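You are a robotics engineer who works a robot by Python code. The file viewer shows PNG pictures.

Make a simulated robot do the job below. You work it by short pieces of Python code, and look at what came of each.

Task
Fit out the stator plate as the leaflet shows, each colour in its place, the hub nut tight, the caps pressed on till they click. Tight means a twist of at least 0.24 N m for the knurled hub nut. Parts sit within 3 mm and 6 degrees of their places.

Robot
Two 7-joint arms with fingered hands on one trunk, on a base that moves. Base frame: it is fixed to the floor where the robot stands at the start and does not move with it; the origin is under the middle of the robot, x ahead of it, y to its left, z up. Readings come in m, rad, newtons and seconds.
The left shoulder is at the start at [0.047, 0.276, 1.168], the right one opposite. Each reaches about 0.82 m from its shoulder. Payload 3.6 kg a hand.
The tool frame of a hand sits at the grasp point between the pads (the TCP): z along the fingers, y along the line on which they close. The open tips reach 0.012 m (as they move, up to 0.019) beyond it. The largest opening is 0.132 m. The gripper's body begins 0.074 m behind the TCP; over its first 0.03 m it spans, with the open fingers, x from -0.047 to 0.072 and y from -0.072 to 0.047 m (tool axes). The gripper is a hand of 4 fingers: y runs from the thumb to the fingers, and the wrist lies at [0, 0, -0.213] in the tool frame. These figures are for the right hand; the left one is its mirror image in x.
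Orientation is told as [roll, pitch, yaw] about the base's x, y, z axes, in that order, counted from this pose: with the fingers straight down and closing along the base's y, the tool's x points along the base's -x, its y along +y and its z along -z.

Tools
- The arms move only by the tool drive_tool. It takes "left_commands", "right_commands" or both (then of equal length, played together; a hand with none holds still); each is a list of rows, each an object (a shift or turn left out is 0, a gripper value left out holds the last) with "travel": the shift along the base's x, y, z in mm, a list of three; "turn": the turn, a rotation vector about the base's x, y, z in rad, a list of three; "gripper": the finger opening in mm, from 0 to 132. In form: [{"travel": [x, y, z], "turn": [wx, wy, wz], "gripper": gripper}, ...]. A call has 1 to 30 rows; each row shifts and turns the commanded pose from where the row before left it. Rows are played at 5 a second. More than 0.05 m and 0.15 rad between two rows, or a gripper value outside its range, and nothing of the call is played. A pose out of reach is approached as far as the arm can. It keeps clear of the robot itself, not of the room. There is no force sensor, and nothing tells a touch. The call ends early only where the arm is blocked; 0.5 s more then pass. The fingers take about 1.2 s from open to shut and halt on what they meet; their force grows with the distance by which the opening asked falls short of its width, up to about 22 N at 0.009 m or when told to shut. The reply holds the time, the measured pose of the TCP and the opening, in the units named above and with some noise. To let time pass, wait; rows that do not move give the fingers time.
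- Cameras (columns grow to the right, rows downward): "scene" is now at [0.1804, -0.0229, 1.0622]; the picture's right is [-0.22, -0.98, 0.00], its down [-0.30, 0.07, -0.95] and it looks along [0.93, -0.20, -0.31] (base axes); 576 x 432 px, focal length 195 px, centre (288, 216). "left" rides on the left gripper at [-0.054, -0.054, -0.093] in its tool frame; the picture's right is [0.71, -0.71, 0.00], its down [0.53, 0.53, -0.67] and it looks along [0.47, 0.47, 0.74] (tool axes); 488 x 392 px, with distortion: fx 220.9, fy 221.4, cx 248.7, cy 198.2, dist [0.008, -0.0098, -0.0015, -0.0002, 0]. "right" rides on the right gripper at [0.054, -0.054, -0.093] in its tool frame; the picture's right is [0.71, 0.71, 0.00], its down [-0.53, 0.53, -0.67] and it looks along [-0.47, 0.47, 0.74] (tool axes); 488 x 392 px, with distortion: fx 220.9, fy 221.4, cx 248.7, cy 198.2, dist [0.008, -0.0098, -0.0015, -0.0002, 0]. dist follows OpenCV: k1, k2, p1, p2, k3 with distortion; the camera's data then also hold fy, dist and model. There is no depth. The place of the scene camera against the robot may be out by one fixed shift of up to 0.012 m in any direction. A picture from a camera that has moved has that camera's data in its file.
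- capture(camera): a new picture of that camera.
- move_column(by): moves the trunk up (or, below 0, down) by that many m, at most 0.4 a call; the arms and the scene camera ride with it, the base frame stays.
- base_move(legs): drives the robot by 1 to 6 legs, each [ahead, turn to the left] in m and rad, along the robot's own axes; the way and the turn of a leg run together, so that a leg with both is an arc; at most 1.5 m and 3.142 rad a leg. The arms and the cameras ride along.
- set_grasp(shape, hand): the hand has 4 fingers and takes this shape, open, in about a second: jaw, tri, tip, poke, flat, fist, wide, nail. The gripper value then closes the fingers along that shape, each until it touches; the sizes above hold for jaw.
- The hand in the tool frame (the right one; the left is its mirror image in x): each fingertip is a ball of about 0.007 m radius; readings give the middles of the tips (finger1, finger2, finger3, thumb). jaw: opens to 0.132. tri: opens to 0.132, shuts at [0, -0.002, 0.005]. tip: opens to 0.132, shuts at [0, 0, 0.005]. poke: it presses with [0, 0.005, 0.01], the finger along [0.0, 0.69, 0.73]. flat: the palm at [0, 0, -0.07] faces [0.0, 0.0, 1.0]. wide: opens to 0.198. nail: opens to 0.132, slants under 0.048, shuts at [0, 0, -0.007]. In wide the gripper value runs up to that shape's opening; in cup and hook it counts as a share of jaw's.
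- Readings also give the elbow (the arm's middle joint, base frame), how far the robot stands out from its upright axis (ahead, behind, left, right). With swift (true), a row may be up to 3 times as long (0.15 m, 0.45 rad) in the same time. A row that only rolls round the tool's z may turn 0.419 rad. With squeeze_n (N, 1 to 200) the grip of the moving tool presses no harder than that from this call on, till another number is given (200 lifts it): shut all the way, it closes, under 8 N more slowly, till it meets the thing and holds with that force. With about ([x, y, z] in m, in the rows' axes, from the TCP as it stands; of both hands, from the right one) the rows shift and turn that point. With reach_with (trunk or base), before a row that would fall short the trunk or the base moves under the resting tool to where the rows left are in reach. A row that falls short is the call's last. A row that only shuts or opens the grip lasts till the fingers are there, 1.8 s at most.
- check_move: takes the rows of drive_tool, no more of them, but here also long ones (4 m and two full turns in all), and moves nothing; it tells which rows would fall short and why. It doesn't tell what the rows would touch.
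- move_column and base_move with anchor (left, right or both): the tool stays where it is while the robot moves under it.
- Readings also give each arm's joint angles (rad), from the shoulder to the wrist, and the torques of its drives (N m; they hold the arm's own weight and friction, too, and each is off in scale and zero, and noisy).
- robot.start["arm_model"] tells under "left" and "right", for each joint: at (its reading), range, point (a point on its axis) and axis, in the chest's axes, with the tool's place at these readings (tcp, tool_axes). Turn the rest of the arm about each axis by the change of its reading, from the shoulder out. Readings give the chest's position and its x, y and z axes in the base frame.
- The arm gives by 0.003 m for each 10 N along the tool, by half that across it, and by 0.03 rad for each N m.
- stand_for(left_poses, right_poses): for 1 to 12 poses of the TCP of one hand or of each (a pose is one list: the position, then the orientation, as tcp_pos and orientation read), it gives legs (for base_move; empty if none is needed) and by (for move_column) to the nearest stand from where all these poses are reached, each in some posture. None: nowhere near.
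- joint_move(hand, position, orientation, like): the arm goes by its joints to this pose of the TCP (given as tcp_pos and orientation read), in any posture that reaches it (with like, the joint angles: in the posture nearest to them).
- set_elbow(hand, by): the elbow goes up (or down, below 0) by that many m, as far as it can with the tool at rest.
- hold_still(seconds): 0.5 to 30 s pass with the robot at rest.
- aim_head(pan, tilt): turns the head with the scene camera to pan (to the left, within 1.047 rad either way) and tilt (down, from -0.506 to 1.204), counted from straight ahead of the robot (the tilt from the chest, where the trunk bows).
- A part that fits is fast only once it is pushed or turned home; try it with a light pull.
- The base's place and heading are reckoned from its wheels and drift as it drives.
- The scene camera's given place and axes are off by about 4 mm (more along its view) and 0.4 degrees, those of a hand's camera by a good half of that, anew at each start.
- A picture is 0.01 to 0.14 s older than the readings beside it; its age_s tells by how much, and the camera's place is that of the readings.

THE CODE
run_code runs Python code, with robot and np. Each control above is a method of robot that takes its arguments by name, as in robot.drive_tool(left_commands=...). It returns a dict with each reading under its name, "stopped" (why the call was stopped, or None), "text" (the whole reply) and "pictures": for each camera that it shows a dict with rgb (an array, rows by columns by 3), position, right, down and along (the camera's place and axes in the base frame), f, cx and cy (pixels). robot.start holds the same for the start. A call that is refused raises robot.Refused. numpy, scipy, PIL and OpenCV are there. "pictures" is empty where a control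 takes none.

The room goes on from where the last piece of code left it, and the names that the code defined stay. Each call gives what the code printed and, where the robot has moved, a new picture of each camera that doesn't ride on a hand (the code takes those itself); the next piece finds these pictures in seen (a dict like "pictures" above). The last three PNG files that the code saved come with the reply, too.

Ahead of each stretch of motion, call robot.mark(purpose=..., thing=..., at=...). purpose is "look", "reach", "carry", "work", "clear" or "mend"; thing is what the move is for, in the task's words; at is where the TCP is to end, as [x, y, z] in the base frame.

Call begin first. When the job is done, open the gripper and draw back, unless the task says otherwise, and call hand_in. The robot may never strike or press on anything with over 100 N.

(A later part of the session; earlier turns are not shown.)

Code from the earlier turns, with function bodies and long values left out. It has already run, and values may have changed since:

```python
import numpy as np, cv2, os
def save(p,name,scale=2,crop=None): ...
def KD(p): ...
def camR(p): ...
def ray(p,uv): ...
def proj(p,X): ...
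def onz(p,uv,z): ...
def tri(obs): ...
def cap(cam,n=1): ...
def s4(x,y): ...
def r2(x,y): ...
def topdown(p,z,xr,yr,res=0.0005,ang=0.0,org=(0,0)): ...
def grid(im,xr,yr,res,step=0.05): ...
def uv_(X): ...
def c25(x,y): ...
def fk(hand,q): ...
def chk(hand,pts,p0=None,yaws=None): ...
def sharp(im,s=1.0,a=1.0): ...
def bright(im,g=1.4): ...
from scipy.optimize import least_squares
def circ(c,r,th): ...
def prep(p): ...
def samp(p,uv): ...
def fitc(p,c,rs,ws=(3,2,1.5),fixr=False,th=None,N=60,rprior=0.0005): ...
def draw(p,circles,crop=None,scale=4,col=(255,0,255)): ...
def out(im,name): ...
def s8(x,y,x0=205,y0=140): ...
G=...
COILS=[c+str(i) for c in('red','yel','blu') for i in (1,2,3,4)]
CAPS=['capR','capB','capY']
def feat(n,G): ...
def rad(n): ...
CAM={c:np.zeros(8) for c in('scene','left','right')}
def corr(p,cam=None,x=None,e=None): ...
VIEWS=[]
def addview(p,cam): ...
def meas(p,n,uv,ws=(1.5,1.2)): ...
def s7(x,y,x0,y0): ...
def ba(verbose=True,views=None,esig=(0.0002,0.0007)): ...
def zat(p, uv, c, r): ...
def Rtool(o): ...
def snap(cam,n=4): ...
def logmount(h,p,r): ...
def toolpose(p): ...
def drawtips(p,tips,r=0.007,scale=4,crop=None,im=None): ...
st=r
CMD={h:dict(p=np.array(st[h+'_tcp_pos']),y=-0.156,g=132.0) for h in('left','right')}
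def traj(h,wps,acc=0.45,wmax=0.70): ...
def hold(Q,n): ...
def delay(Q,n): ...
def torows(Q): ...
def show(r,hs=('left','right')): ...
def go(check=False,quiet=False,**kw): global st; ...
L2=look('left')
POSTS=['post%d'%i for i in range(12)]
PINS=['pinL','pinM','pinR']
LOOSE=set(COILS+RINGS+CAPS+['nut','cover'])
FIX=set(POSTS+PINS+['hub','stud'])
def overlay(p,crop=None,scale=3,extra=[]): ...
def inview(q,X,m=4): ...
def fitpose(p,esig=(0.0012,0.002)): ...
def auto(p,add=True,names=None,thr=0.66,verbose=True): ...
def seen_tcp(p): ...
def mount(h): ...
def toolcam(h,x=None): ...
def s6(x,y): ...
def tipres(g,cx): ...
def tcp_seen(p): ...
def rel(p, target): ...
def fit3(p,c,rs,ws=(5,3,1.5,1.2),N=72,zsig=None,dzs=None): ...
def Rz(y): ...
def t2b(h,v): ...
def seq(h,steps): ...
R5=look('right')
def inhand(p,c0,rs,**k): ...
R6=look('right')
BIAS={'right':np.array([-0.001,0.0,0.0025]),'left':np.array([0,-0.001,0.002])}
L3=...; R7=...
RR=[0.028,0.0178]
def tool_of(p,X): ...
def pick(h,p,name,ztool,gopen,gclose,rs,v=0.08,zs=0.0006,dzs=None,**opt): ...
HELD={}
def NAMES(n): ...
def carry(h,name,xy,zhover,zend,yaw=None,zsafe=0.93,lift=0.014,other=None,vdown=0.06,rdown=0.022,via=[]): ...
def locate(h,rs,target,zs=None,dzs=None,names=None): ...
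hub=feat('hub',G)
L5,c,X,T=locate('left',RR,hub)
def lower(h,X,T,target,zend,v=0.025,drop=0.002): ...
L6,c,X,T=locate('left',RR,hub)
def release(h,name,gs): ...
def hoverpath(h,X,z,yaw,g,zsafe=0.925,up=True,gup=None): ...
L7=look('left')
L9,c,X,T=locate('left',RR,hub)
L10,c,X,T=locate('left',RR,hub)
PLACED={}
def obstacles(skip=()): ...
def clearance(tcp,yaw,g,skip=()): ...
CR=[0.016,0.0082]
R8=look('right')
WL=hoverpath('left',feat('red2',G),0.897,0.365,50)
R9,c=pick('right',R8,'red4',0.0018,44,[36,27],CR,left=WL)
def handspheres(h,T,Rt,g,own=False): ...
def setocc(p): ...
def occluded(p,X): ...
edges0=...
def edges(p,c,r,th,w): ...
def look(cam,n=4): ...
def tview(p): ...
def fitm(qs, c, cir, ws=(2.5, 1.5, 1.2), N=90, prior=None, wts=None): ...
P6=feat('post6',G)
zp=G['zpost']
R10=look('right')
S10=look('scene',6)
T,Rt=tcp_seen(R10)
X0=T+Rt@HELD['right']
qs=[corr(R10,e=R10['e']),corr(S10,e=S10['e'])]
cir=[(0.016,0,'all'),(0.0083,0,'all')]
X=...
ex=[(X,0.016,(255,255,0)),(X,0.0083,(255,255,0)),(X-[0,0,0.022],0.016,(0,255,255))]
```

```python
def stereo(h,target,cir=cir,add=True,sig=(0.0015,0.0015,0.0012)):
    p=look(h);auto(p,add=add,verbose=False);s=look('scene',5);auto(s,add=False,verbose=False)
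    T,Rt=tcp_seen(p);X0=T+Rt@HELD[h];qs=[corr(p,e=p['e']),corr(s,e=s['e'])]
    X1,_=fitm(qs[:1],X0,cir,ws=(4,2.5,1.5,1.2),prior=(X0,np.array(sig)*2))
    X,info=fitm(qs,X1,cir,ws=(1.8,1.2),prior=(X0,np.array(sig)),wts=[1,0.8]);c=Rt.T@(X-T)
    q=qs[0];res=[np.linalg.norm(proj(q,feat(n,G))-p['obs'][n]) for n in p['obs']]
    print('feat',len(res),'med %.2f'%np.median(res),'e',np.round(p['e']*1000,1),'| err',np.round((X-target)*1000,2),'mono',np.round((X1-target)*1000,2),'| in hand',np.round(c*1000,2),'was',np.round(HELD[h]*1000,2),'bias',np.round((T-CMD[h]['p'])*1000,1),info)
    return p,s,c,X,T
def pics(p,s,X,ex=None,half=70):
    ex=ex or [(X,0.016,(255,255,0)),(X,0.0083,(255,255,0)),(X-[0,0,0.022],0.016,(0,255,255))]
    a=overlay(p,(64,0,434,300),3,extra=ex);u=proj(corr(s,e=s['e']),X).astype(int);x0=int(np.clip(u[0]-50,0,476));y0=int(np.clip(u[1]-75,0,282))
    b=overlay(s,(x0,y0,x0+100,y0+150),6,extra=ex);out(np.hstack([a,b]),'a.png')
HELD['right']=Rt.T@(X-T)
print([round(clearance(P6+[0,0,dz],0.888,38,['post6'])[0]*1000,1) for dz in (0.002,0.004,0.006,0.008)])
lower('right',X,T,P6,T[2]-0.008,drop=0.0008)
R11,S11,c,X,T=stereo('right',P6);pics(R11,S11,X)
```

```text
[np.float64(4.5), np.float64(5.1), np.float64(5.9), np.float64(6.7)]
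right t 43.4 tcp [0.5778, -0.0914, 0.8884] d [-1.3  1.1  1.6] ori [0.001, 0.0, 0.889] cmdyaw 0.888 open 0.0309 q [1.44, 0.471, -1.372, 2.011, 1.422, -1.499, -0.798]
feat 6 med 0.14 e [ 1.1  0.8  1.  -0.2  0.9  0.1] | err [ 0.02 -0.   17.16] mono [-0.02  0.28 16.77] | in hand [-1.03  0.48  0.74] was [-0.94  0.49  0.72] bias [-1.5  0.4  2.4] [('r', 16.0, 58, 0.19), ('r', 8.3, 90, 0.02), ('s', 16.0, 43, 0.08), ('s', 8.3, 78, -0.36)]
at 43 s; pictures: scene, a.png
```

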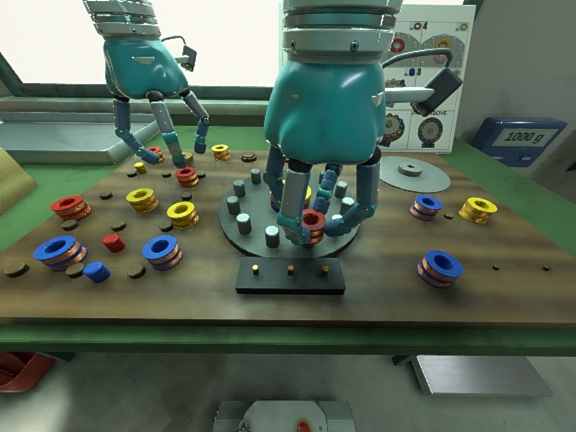

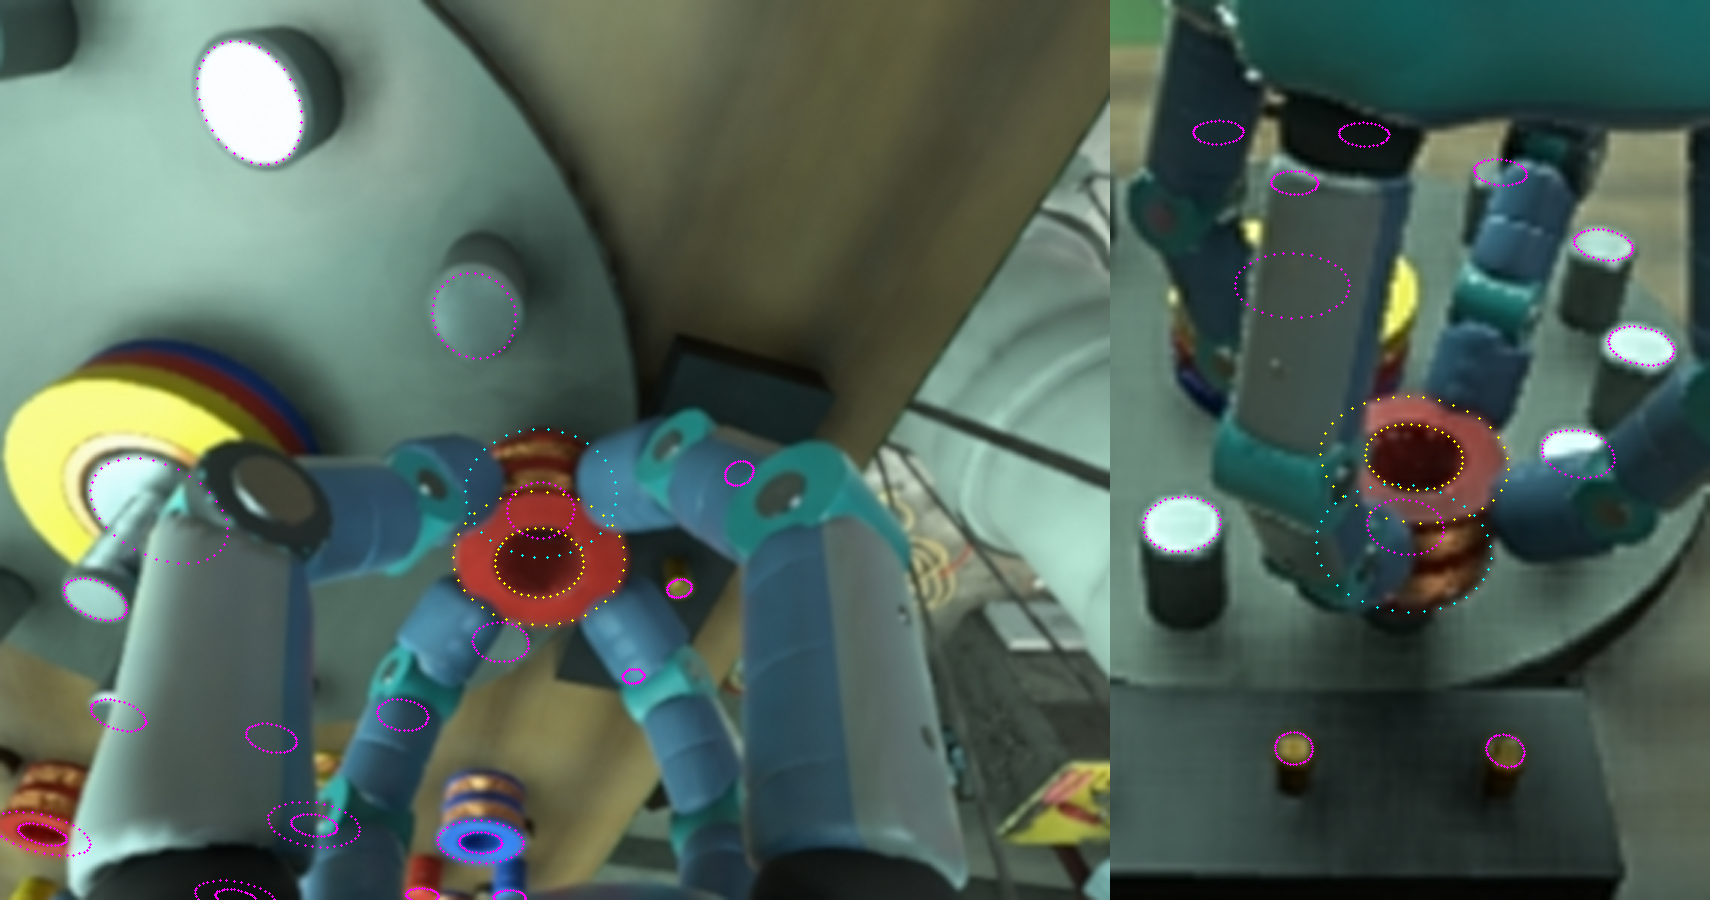

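```python
robot.mark(purpose='carry',thing='red coil',at=[P6[0],P6[1],zp+0.002])
go(right=[dict(p=CMD['right']['p']+[0,0,-(X[2]-zp-0.002)],v=0.035)])
R12,S12,c,X,T=stereo('right',P6);pics(R12,S12,X)
assert abs(c[2]-HELD['right'][2])<0.0015
release('right','red4',[33,39]);PLACED['post6']='red4';FIX.discard('post6')
BIAS['right']=np.array([-0.0015,0.0,0.002])
L11=look('left');auto(L11)
WR=hoverpath('right',feat('yel4',G),0.899,0.27,50,gup=44)
L12,c=pick('left',L11,'red2',0.0018,44,[36,27],CR,right=WR)
out(draw(tview(L12),[(c,0.016),(c+[0,0,0.022],0.016,(255,255,0)),(c,0.0082)],(160,110,330,250),5),'b.png');save(look('scene'),'c.png',7,(210,140,370,290))
```

```text
right t 44.5 tcp [0.5761, -0.0925, 0.8723] d [-3.  -0.   0.7] ori [0.001, 0.0, 0.889] cmdyaw 0.888 open 0.0309 q [1.417, 0.463, -1.398, 2.0, 1.388, -1.482, -0.803]
feat 6 med 0.13 e [-0.1 -0.7  0.1 -0.2  0.3  0.2] | err [ 0.06 -0.21  2.21] mono [ 0.11 -0.3   2.34] | in hand [-1.19  0.56  0.71] was [-0.94  0.49  0.72] bias [-1.5  0.   2.6] [('r', 16.0, 59, 0.0), ('r', 8.3, 90, -0.05), ('s', 16.0, 44, -0.01), ('s', 8.3, 73, -0.18)]
left e [ 0.3 -0.5  0.3  0.1 -0.4 -0.8] {'blu1': 0.1, 'capB': 0.1, 'nut': 0.2, 'pinM': 0.2, 'post1': 0.1, 'post5': 0.2, 'red2': 0.3}
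red2 model [ 0.2376 -2.4151 33.7654] fit [-0.4682 -3.1315 32.3019] score 0.73
left t 49.1 tcp [0.7491, 0.0745, 0.8701] d [-0.6 -0.5  5.9] ori [-0.006, 0.001, 0.366] cmdyaw 0.365 open 0.0269 q [1.333, 0.813, -1.358, 1.73, -1.674, 1.401, 0.136]
right t 49.1 tcp [0.6034, -0.3363, 0.8999] d [0.3 1.9 2.9] ori [0.001, -0.001, 0.271] cmdyaw 0.270 open 0.0478 q [1.22, 1.215, -1.264, 2.155, 1.491, -1.419, -0.798]
in hand [2.2849 2.0614 9.5042] score 0.28 [[-0.0167, -0.0003, 0.0043], [-0.0002, 0.0178, 0.0042], [0.0187, -0.0006, 0.0046], [-0.0006, -0.015, 0.0026]]
at 49 s; pictures: scene, a.png, b.png, c.png
```

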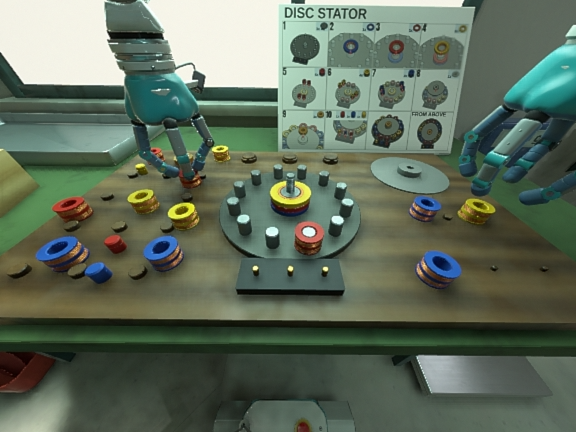

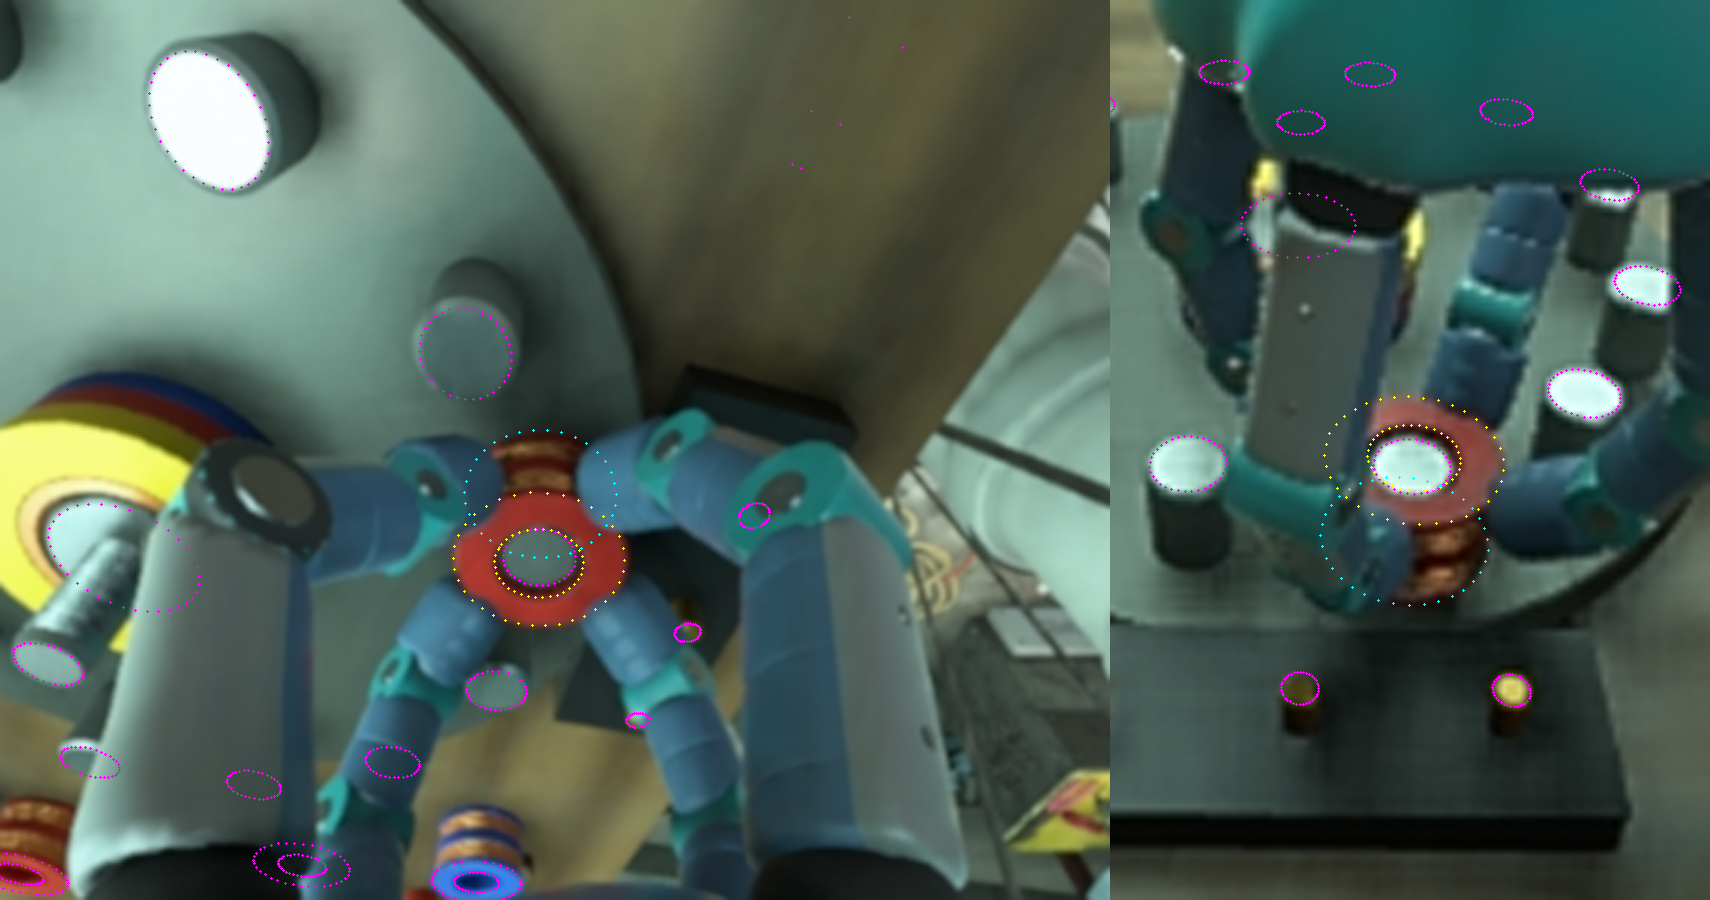

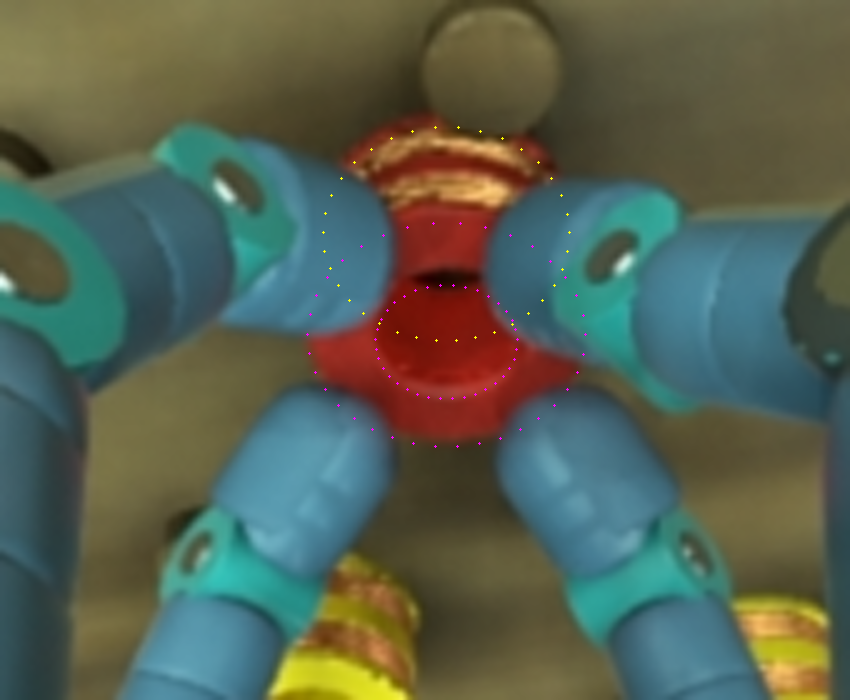

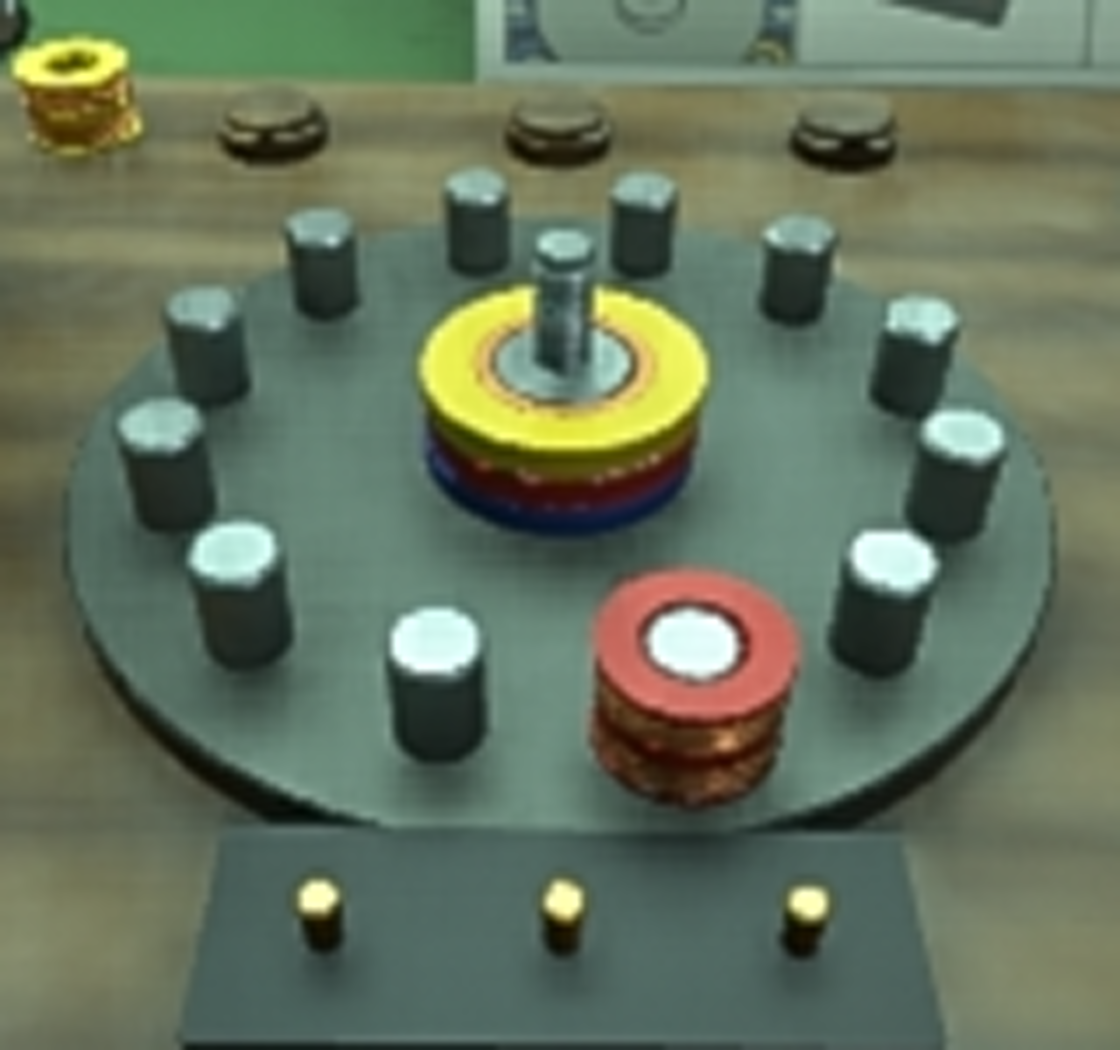

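```python
LOOSE.add('red2')
robot.mark(purpose='mend',thing='red coil',at=[float(x) for x in feat('red2',G)])
go(left=seq('left',[dict(g=36),dict(g=44)]))
L13=look('left');auto(L13,add=False);T,Rt=tcp_seen(L13);X=feat('red2',G)
c,W,sc=inhand(L13,tool_of(L13,X),CR,zsig=0.0005);print('model',tool_of(L13,X)*1000,'fit',c*1000,W,X,sc,'bias',(T-CMD['left']['p'])*1000)
out(overlay(L13,extra=[(W,0.016,(255,255,0)),(W-[0,0,0.022],0.016,(0,255,255))]),'a.png')
out(overlay(L11,(170,90,330,210),7),'b.png')
```

```text
left t 50.3 tcp [0.7493, 0.076, 0.8673] d [-0.4  1.   3.1] ori [-0.004, 0.003, 0.366] cmdyaw 0.365 open 0.0439 q [1.33, 0.812, -1.361, 1.728, -1.676, 1.398, 0.136]
left e [ 0.7 -0.9  0.3 -0.9  0.2 -0.6] {'capR': 0.3, 'capY': 0.2, 'nut': 0.0, 'pinL': 0.3, 'pinM': 0.2, 'post2': 0.1, 'post4': 0.2, 'post5': 0.2, 'yel2': 0.5}
model [0.2852 2.4488 3.9065] fit [-0.2404 -0.9061  3.5954] [0.7493 0.0744 0.8623] [0.7476 0.0774 0.862 ] 0.6666666666666666 bias [-0.9803  0.2012  1.7373]
at 50 s; pictures: scene, a.png, b.png
```

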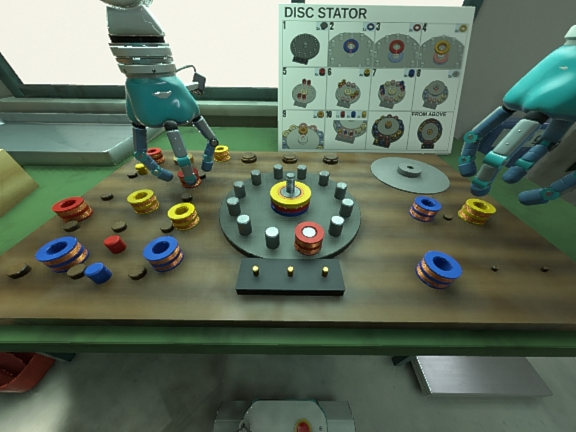

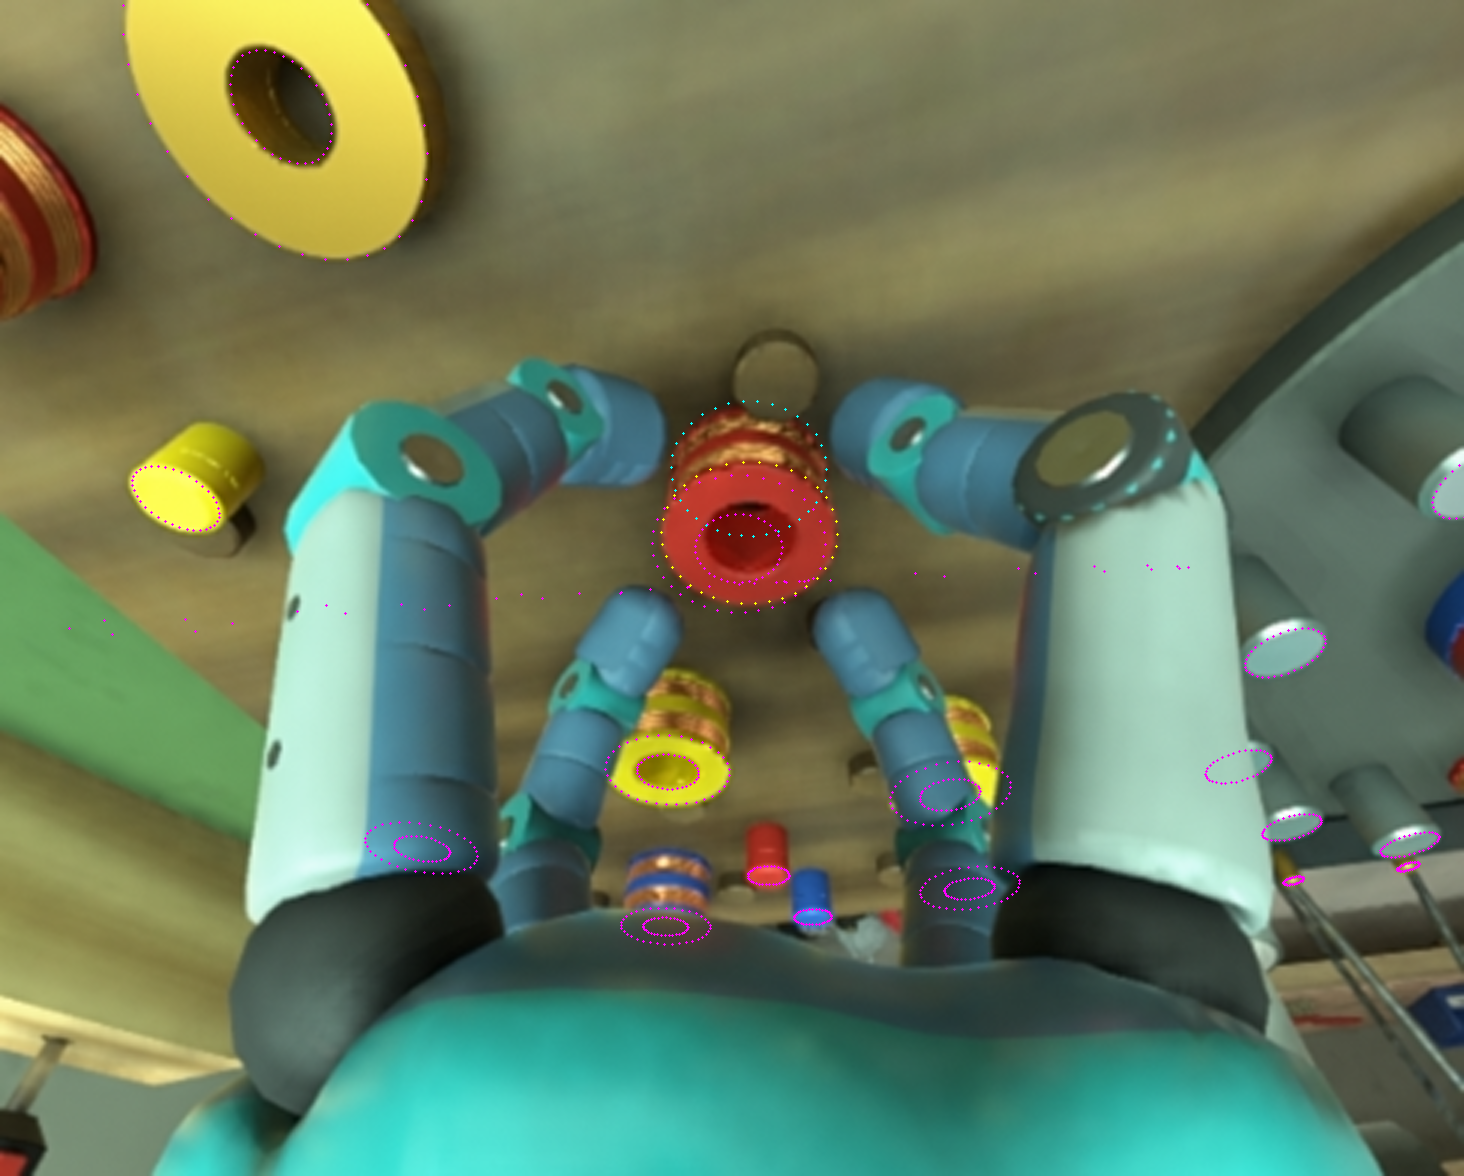

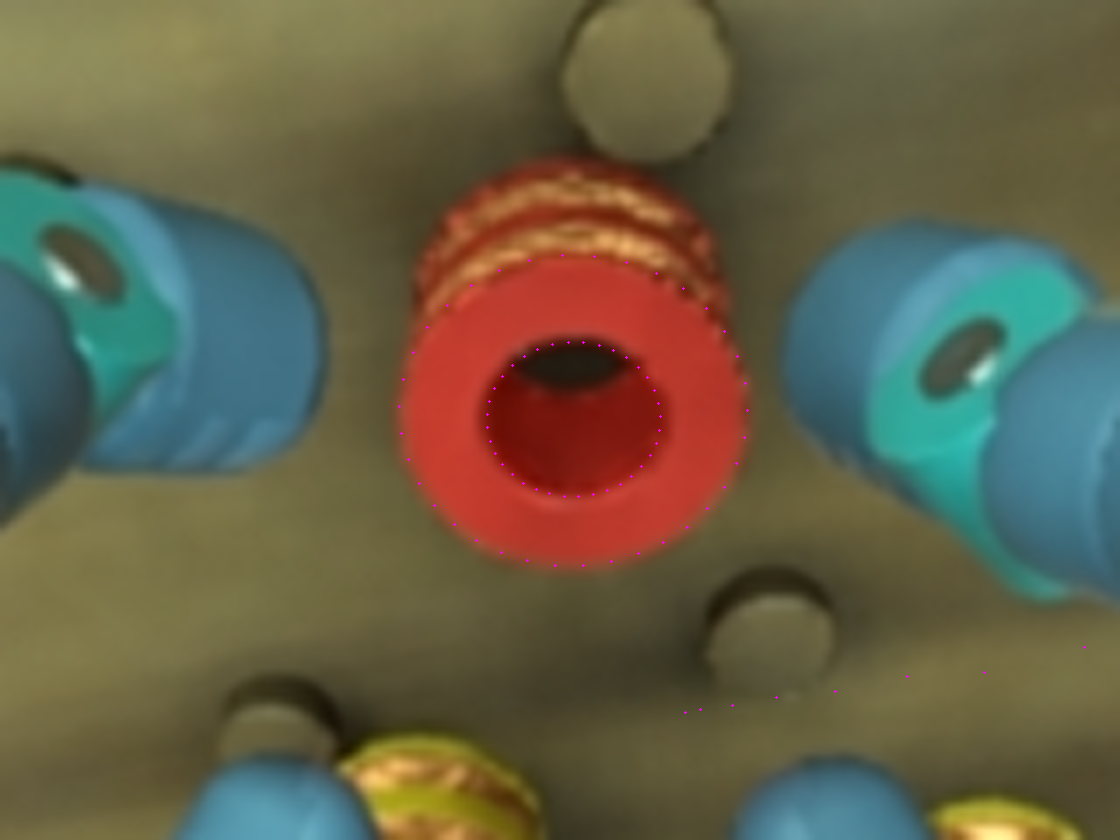

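```python
G['red2x'],G['red2y']=W[:2]
for v in VIEWS: v['obs'].pop('red2',None)
def grip(h,p,name,ztool,gclose,rs,**opt):
    X=feat(name,G);c0=tool_of(p,X);c,W,sc=inhand(p,c0,rs,zsig=0.00015,ws=(3,1.5,1.2));c2=inhand(p,c,rs,ws=(1.5,1.2))[0]
    print(name,'before closing: model',np.round(c0*1000,1),'fit',np.round(c*1000,1),'free',np.round(c2*1000,1),'score %.2f'%sc,'feat',len(p['obs']))
    assert sc>0.4 and np.linalg.norm(c-c0)<0.004
    d=np.array([c[0]-CEN[h][0],c[1]-CEN[h][1],c[2]-ztool])
    if np.linalg.norm(d[:2])<0.0009: d[:2]=0
    if abs(d[2])<0.0008: d[2]=0
    steps=[dict(g=g) for g in gclose]
    if np.abs(d).max()>0.002: steps=[dict(d=t2b(h,d),g=CMD[h]['g']-3.1),dict()]+steps
    else: steps[0]['d']=t2b(h,d)
    go(**{h:seq(h,steps)},**opt)
    p2=look(h);c,sc=fit3(tview(p2),[CEN[h][0],CEN[h][1],ztool],rs,zsig=0.0006,ws=(4,2.5,1.5,1.2));print('in hand',np.round(c*1000,2),'score %.2f'%sc,st[h+'_fingertips'])
    LOOSE.discard(name);HELD[h]=c;return p2,c
CEN={'left':np.array([-0.0004,-0.0008]),'right':np.array([-0.0006,0.0])}
def pick(h,p,name,ztool,gopen,gclose,rs,v=0.08,**opt):
    X=feat(name,G);c0=tool_of(p,X);c,W,sc=inhand(p,c0,rs,zsig=0.00005,ws=(3,1.5,1.2))
    print(name,'hover: model',np.round(c0*1000,1),'fit',np.round(c*1000,1),'score %.2f'%sc)
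    assert sc>0.4 and np.linalg.norm(c-c0)<0.004
    tg=W+[0,0,ztool]-t2b(h,[*CEN[h],0]);pc=rel(p,tg)
    robot.mark(purpose='reach',thing=NAMES(name),at=[float(x) for x in tg])
    go(**{h:[dict(p=pc+[0,0,0.5*(CMD[h]['p'][2]-pc[2])],v=v,r=0.01),dict(p=pc,g=gopen,v=v)]},**opt)
    p1=look(h);auto(p1,add=False,verbose=False)
    return grip(h,p1,name,ztool,gclose,rs)
L14,c=grip('left',L13,'red2',-0.0007,[35,27],CR)
out(draw(tview(L14),[(c,0.016),(c+[0,0,0.022],0.016,(255,255,0)),(c,0.0082)],(160,110,330,250),6),'b.png')
```

```text
red2 before closing: model [-0.2 -0.9  3.9] fit [-0.1 -0.8  3.9] free [-0.4 -1.1  3.3] score 0.64 feat 9
left t 52.1 tcp [0.7482, 0.0746, 0.8606] d [-1.5 -0.4  0.9] ori [-0.002, 0.003, 0.366] cmdyaw 0.365 open 0.0329 q [1.323, 0.806, -1.367, 1.723, -1.684, 1.391, 0.133]
in hand [-0.32 -0.98 -1.37] score 0.61 [[-0.0197, 0.0006, 0.0038], [-0.0004, 0.0195, 0.0033], [0.0204, -0.0003, 0.004], [0.0001, -0.0199, 0.0031]]
at 52 s; pictures: scene, b.png
```

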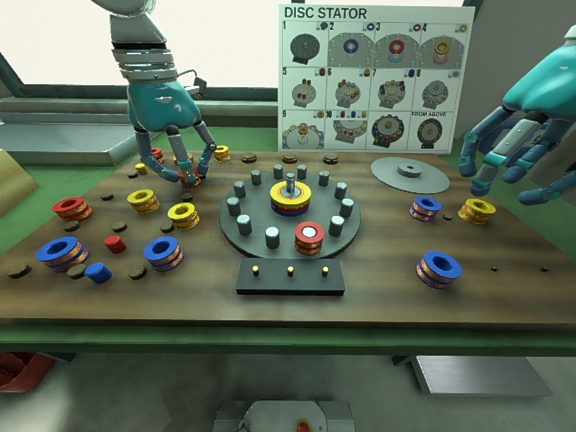

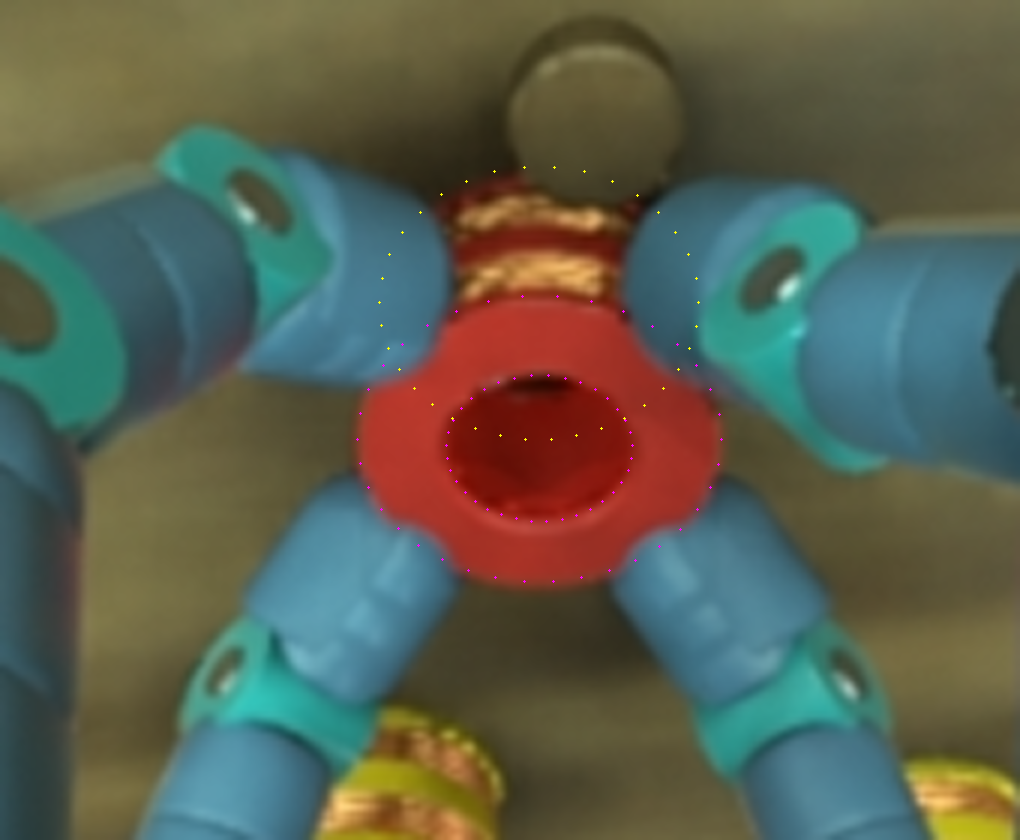

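```python
FIX.add('post6')
def to_post(h,name,post,yaw,zsafe=0.915,**k):
    P=feat(post,G);zp=G['zpost']
    print('clear at seat',[round(float(clearance(P+[0,0,dz+HELD[h][2]],yaw,38,[post])[0])*1000,1) for dz in (0.002,0.004,0.006,0.008,0.010)])
    carry(h,name,P,zp+0.022+0.0035+HELD[h][2],zp+0.003,yaw=yaw,zsafe=zsafe,rdown=0.016,**k)
    p,s,c,X,T=stereo(h,P);pics(p,s,X);HELD[h]=c;return P,X,T
P,X,T=to_post('left','red2','post11',0.365)
```

```text
clear at seat [4.2, 4.7, 5.4, 6.1, 7.0]
left t 54.4 tcp [0.7245, -0.1129, 0.8935] d [-2.1  0.6  0.4] ori [-0.004, 0.003, 0.365] cmdyaw 0.365 open 0.0313 q [1.524, 0.274, -1.347, 1.278, -1.627, 1.471, 0.244]
feat 7 med 0.21 e [ 0.5 -0.1 -0.2  0.8  0.8  1.5] | err [-1.38  0.56 24.06] mono [-1.47  0.6  23.93] | in hand [-0.67 -1.28 -1.19] was [-0.32 -0.98 -1.37] bias [-2.5  0.2  1. ] [('l', 16.0, 64, -0.14), ('l', 8.3, 89, 0.12), ('s', 16.0, 55, 0.21), ('s', 8.3, 90, 0.09)]
at 54 s; pictures: scene, a.png
```

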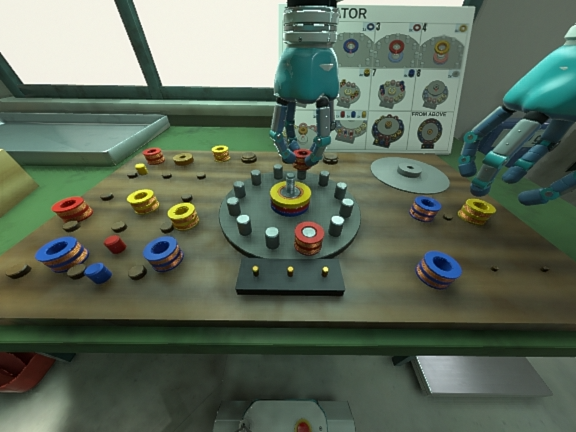

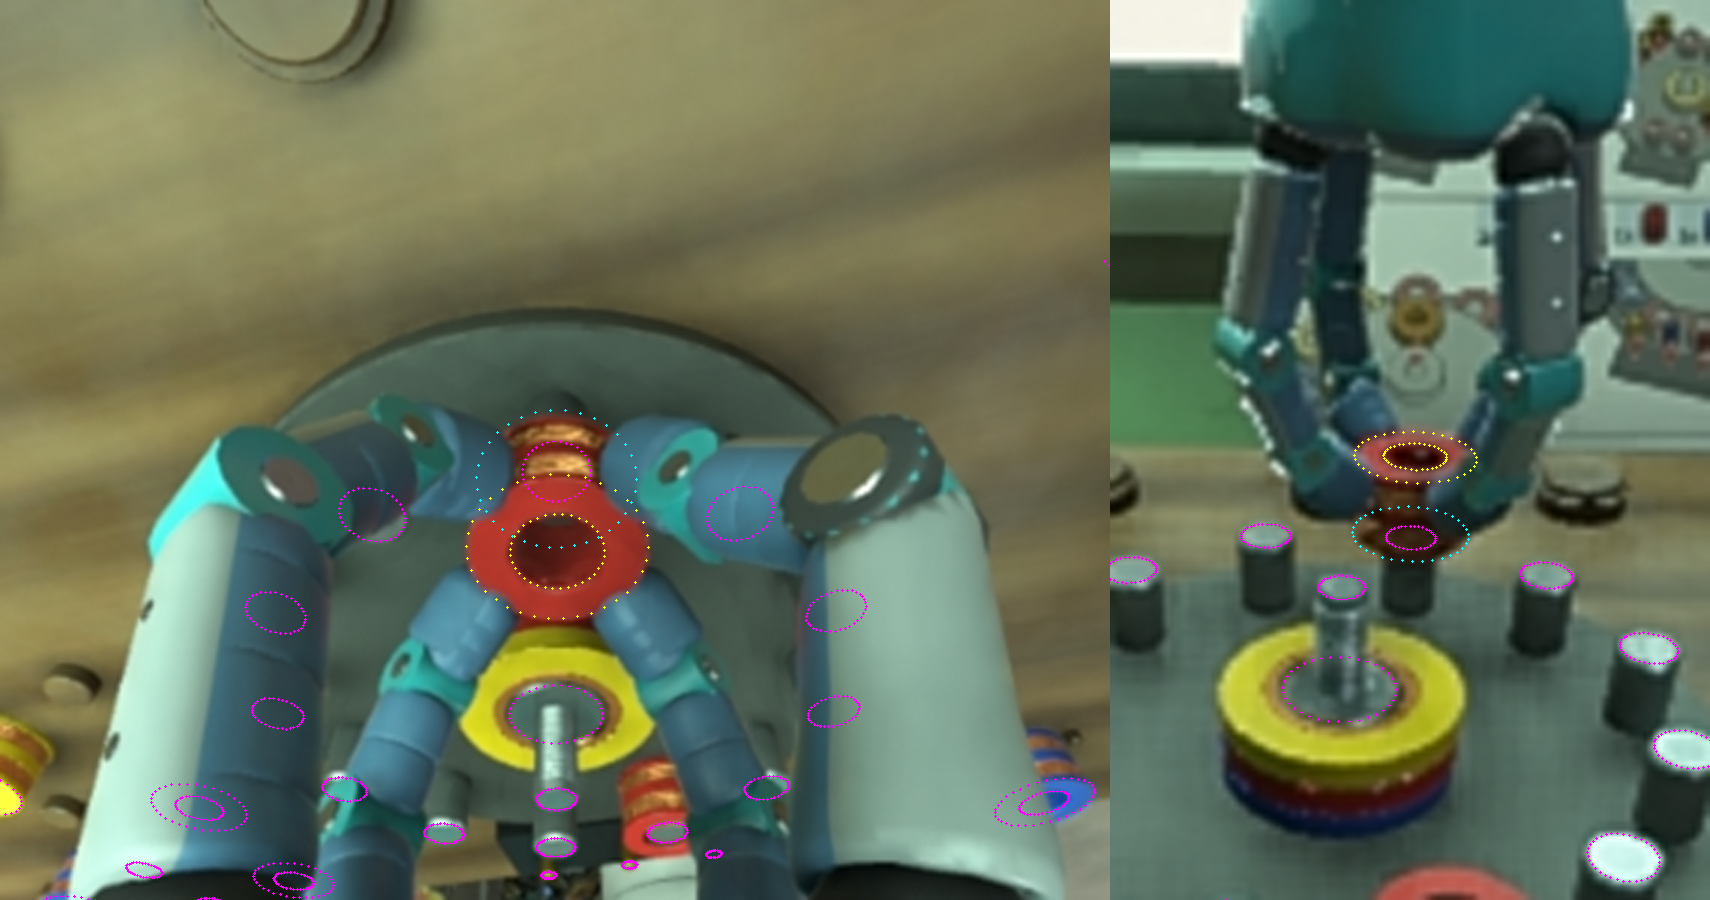

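```python
TH=np.linspace(0,2*np.pi,240,endpoint=False)
def rimangles(q,near_only=True):
    a=(TH-G['pa']-np.pi+np.pi)%(2*np.pi)-np.pi;th=TH[np.abs(a)>0.62]
    X=circ([G['px'],G['py'],RIM[1]],RIM[0],th);Y=(X-q['position'])@camR(q)
    ok=(Y[:,2]>0.03)&(np.hypot(Y[:,0],Y[:,1])/np.maximum(Y[:,2],1e-3)<1.5)
    # hidden behind coils or posts
    for n,x,y,r,z in obstacles():
        if n in('plate','coverdisc'): continue
        for zz in np.linspace(RIM[1],max(z,RIM[1]),5):
            t=(zz-X[:,2])/(q['position'][2]-X[:,2]);Pp=X+t[:,None]*(q['position']-X);ok&=np.hypot(Pp[:,0]-x,Pp[:,1]-y)>r+0.001
    return th[ok]
RIM=[0.0995,G['zpost']-0.0213]
for p in (R5,R6,L5,L6,L9,L10,R10,R11,R12): 
    if 'occ' not in p: setocc(p)
Es=[]
for it in range(2):
    Es=[]
    for p in (R5,R6,L5,L6,L9,L10,R10,R11,R12,L7,L3):
        if 'occ' not in p: setocc(p)
        q=corr(p,e=p['e']);th=rimangles(q);e,n,g,ok=edges(q,[G['px'],G['py'],RIM[1]],RIM[0],th,3-it*1.5);Es.append((q,th[ok],e[ok],n[ok],np.minimum(1,g[ok]/25)))
    f=lambda x:np.concatenate([((proj(q,circ([G['px'],G['py'],x[1]],x[0],th))-e)*n).sum(1)*g for q,th,e,n,g in Es])
    s=least_squares(f,RIM,loss='cauchy',f_scale=0.4,x_scale=0.001);RIM=list(s.x);print(RIM,RIM[1]-G['zpost'])
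for q,th,e,n,g in Es:
    r=((proj(q,circ([G['px'],G['py'],RIM[1]],RIM[0],th))-e)*n).sum(1);print(q['cam'],len(th),np.round(np.percentile(r,[15,50,85]),2))
p=VIEWS[-1];q=corr(p,e=p['e'])
a=draw(tview(L14),[(HELD['left'],0.016),(HELD['left']+[0,0,0.021],0.016,(255,255,0))],(205,120,295,215),9)
b=draw(tview(p),[(HELD['left'],0.016),(HELD['left']+[0,0,0.021],0.016,(255,255,0))],(205,120,295,215),9)
out(np.hstack([a,b]),'b.png')
out(draw(q,[([G['px'],G['py'],RIM[1]],RIM[0]),(P-[0,0,0.0213],0.0075,(0,255,255))],(130,90,370,190),7),'a.png')
```

```text
[np.float64(0.09900959035540872), np.float64(0.8500665789405975)] -0.021229107068180153
[np.float64(0.09897219048027099), np.float64(0.8501127580537855)] -0.021182927954992103
right 59 [-0.21  0.18  0.45]
right 71 [-0.58 -0.01  0.35]
left 41 [-0.84 -0.06  0.26]
left 45 [-0.87 -0.11  0.25]
left 40 [-1.04 -0.05  0.2 ]
left 38 [-0.92 -0.02  0.17]
right 41 [-0.19 -0.07  0.12]
right 44 [-0.24 -0.04  0.17]
right 47 [-0.17  0.    0.11]
left 38 [-1.47 -0.68  0.43]
left 70 [-1.46 -0.28  0.34]
at 54 s; pictures: b.png, a.png
```

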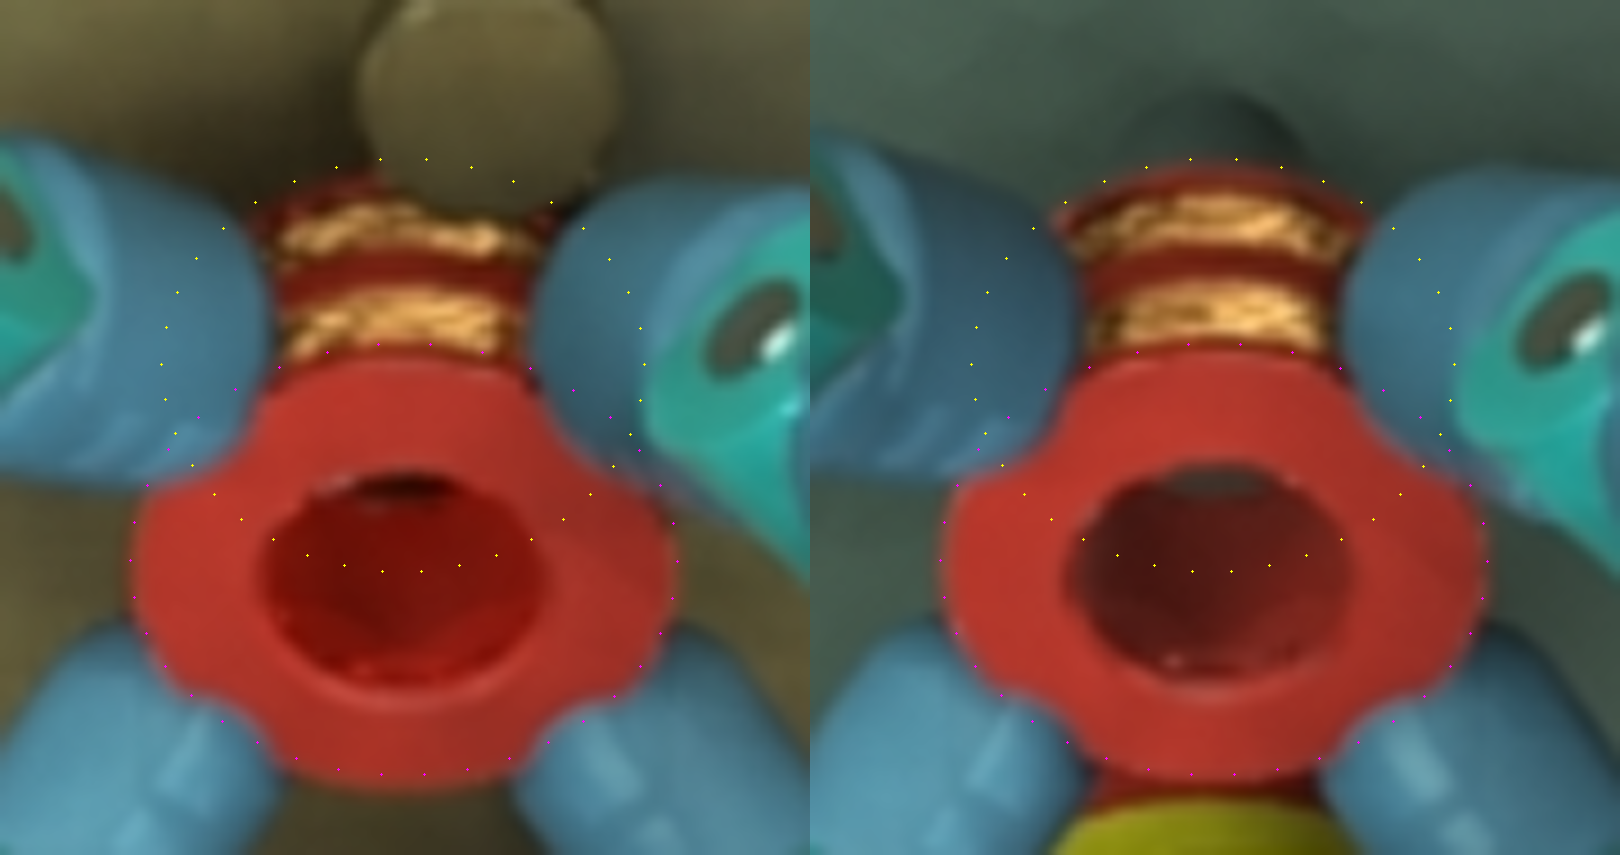

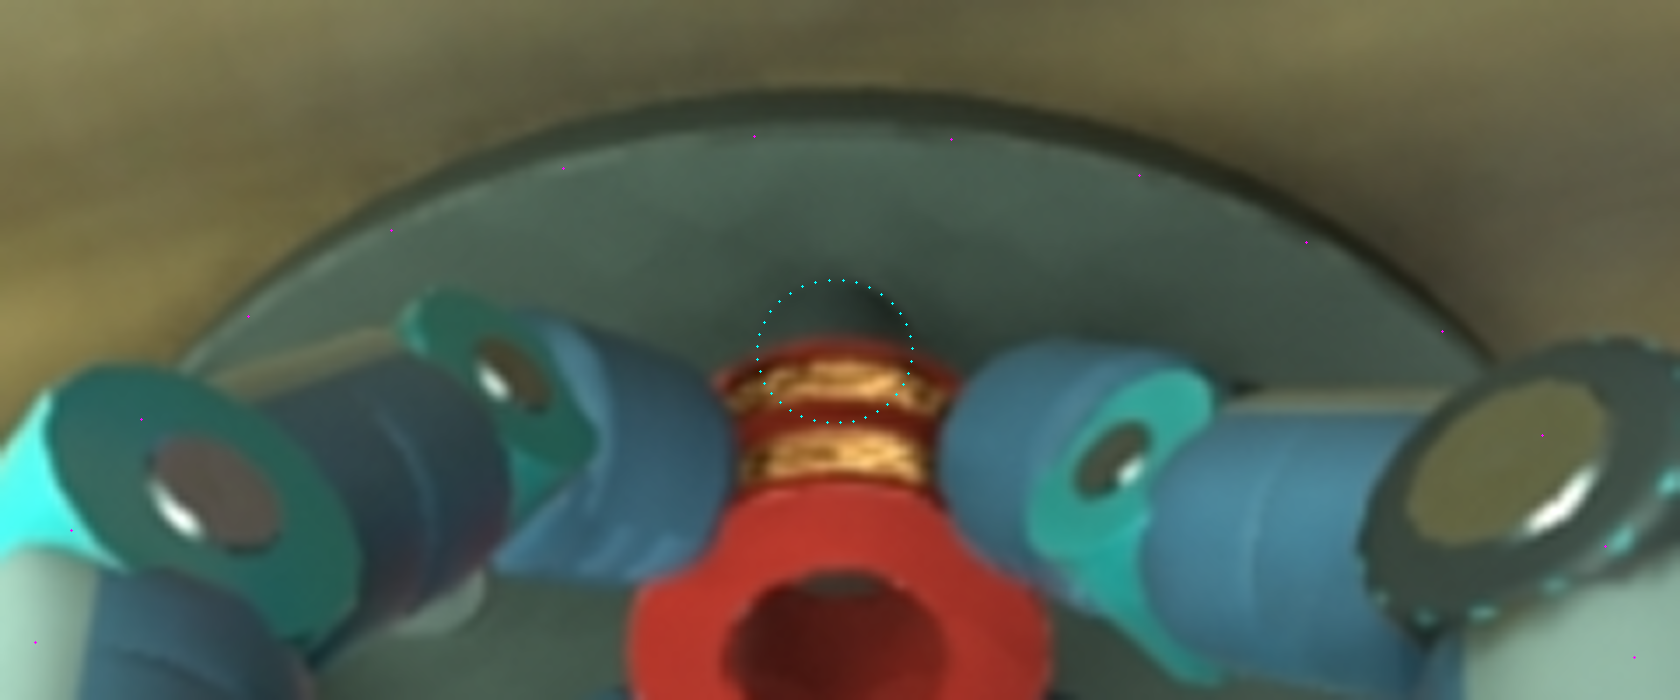

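```python
def pics(p,s,X,ex=None,name='a.png'):
    ex=ex or [(X,0.016,(255,255,0)),(X,0.0083,(255,255,0)),(X-[0,0,0.0207],0.016,(0,255,255))]
    a=overlay(p,(64,0,434,300),3,extra=ex);u=proj(corr(s,e=s['e']),X).astype(int);x0=int(np.clip(u[0]-50,0,476));y0=int(np.clip(u[1]-75,0,282))
    b=overlay(s,(x0,y0,x0+100,y0+150),6,extra=ex);out(np.hstack([a,b]),name)
def insert(h,name,post,P,X,T,above=0.002):
    zp=G['zpost'];c0=HELD[h].copy()
    assert np.linalg.norm((X-P)[:2])<0.0035 and X[2]-zp>0.0215
    lower(h,X,T,P,T[2]-(X[2]-zp-0.016),drop=0.0008)
    p,s,c,X,T=stereo(h,P,add=False);pics(p,s,X,name='b.png')
    assert np.linalg.norm(c-c0)<0.0012 and X[2]-zp<0.0185 and np.linalg.norm((X-P)[:2])<0.0014,'check'
    d=P-X
    go(**{h:[dict(p=CMD[h]['p']+[0.6*d[0],0.6*d[1],-(X[2]-zp-above)],v=0.035)]})
    p,s,c,X,T=stereo(h,P,add=False);pics(p,s,X,name='b.png')
    assert np.linalg.norm(c-c0)<0.002 and X[2]-zp<above+0.0025,'check2'
    release(h,name,[33,38]);PLACED[post]=name
insert('left','red2','post11',P,X,T)
```

```text
left t 55.3 tcp [0.7259, -0.1147, 0.8855] d [-2.1 -0.6  0.4] ori [-0.004, 0.003, 0.366] cmdyaw 0.365 open 0.0317 q [1.513, 0.264, -1.356, 1.257, -1.634, 1.459, 0.234]
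feat 8 med 0.17 e [-0.6  0.6 -0.7  0.8  1.5  0.6] | err [ 0.73 -0.36 15.87] mono [ 0.76 -0.39 15.9 ] | in hand [-0.65 -1.28 -1.23] was [-0.67 -1.28 -1.19] bias [-1.8 -0.1  0.9] [('l', 16.0, 66, -0.2), ('l', 8.3, 90, 0.1), ('s', 16.0, 52, 0.1), ('s', 8.3, 90, 0.15)]
left t 56.4 tcp [0.7269, -0.1139, 0.8733] d [-0.7 -0.1  2.1] ori [-0.004, 0.003, 0.366] cmdyaw 0.365 open 0.0319 q [1.494, 0.253, -1.372, 1.246, -1.649, 1.438, 0.229]
feat 6 med 0.14 e [ 0.4 -0.3  0.5  0.1 -0.5 -0.5] | err [ 0.94 -0.13  2.17] mono [ 1.53 -0.42  2.92] | in hand [-0.4  -1.05 -0.76] was [-0.67 -1.28 -1.19] bias [-0.8 -0.2  1.5] [('l', 16.0, 67, -0.19), ('l', 8.3, 90, -0.07), ('s', 16.0, 61, 0.05), ('s', 8.3, 87, -0.02)]
at 57 s; pictures: scene, b.png
```

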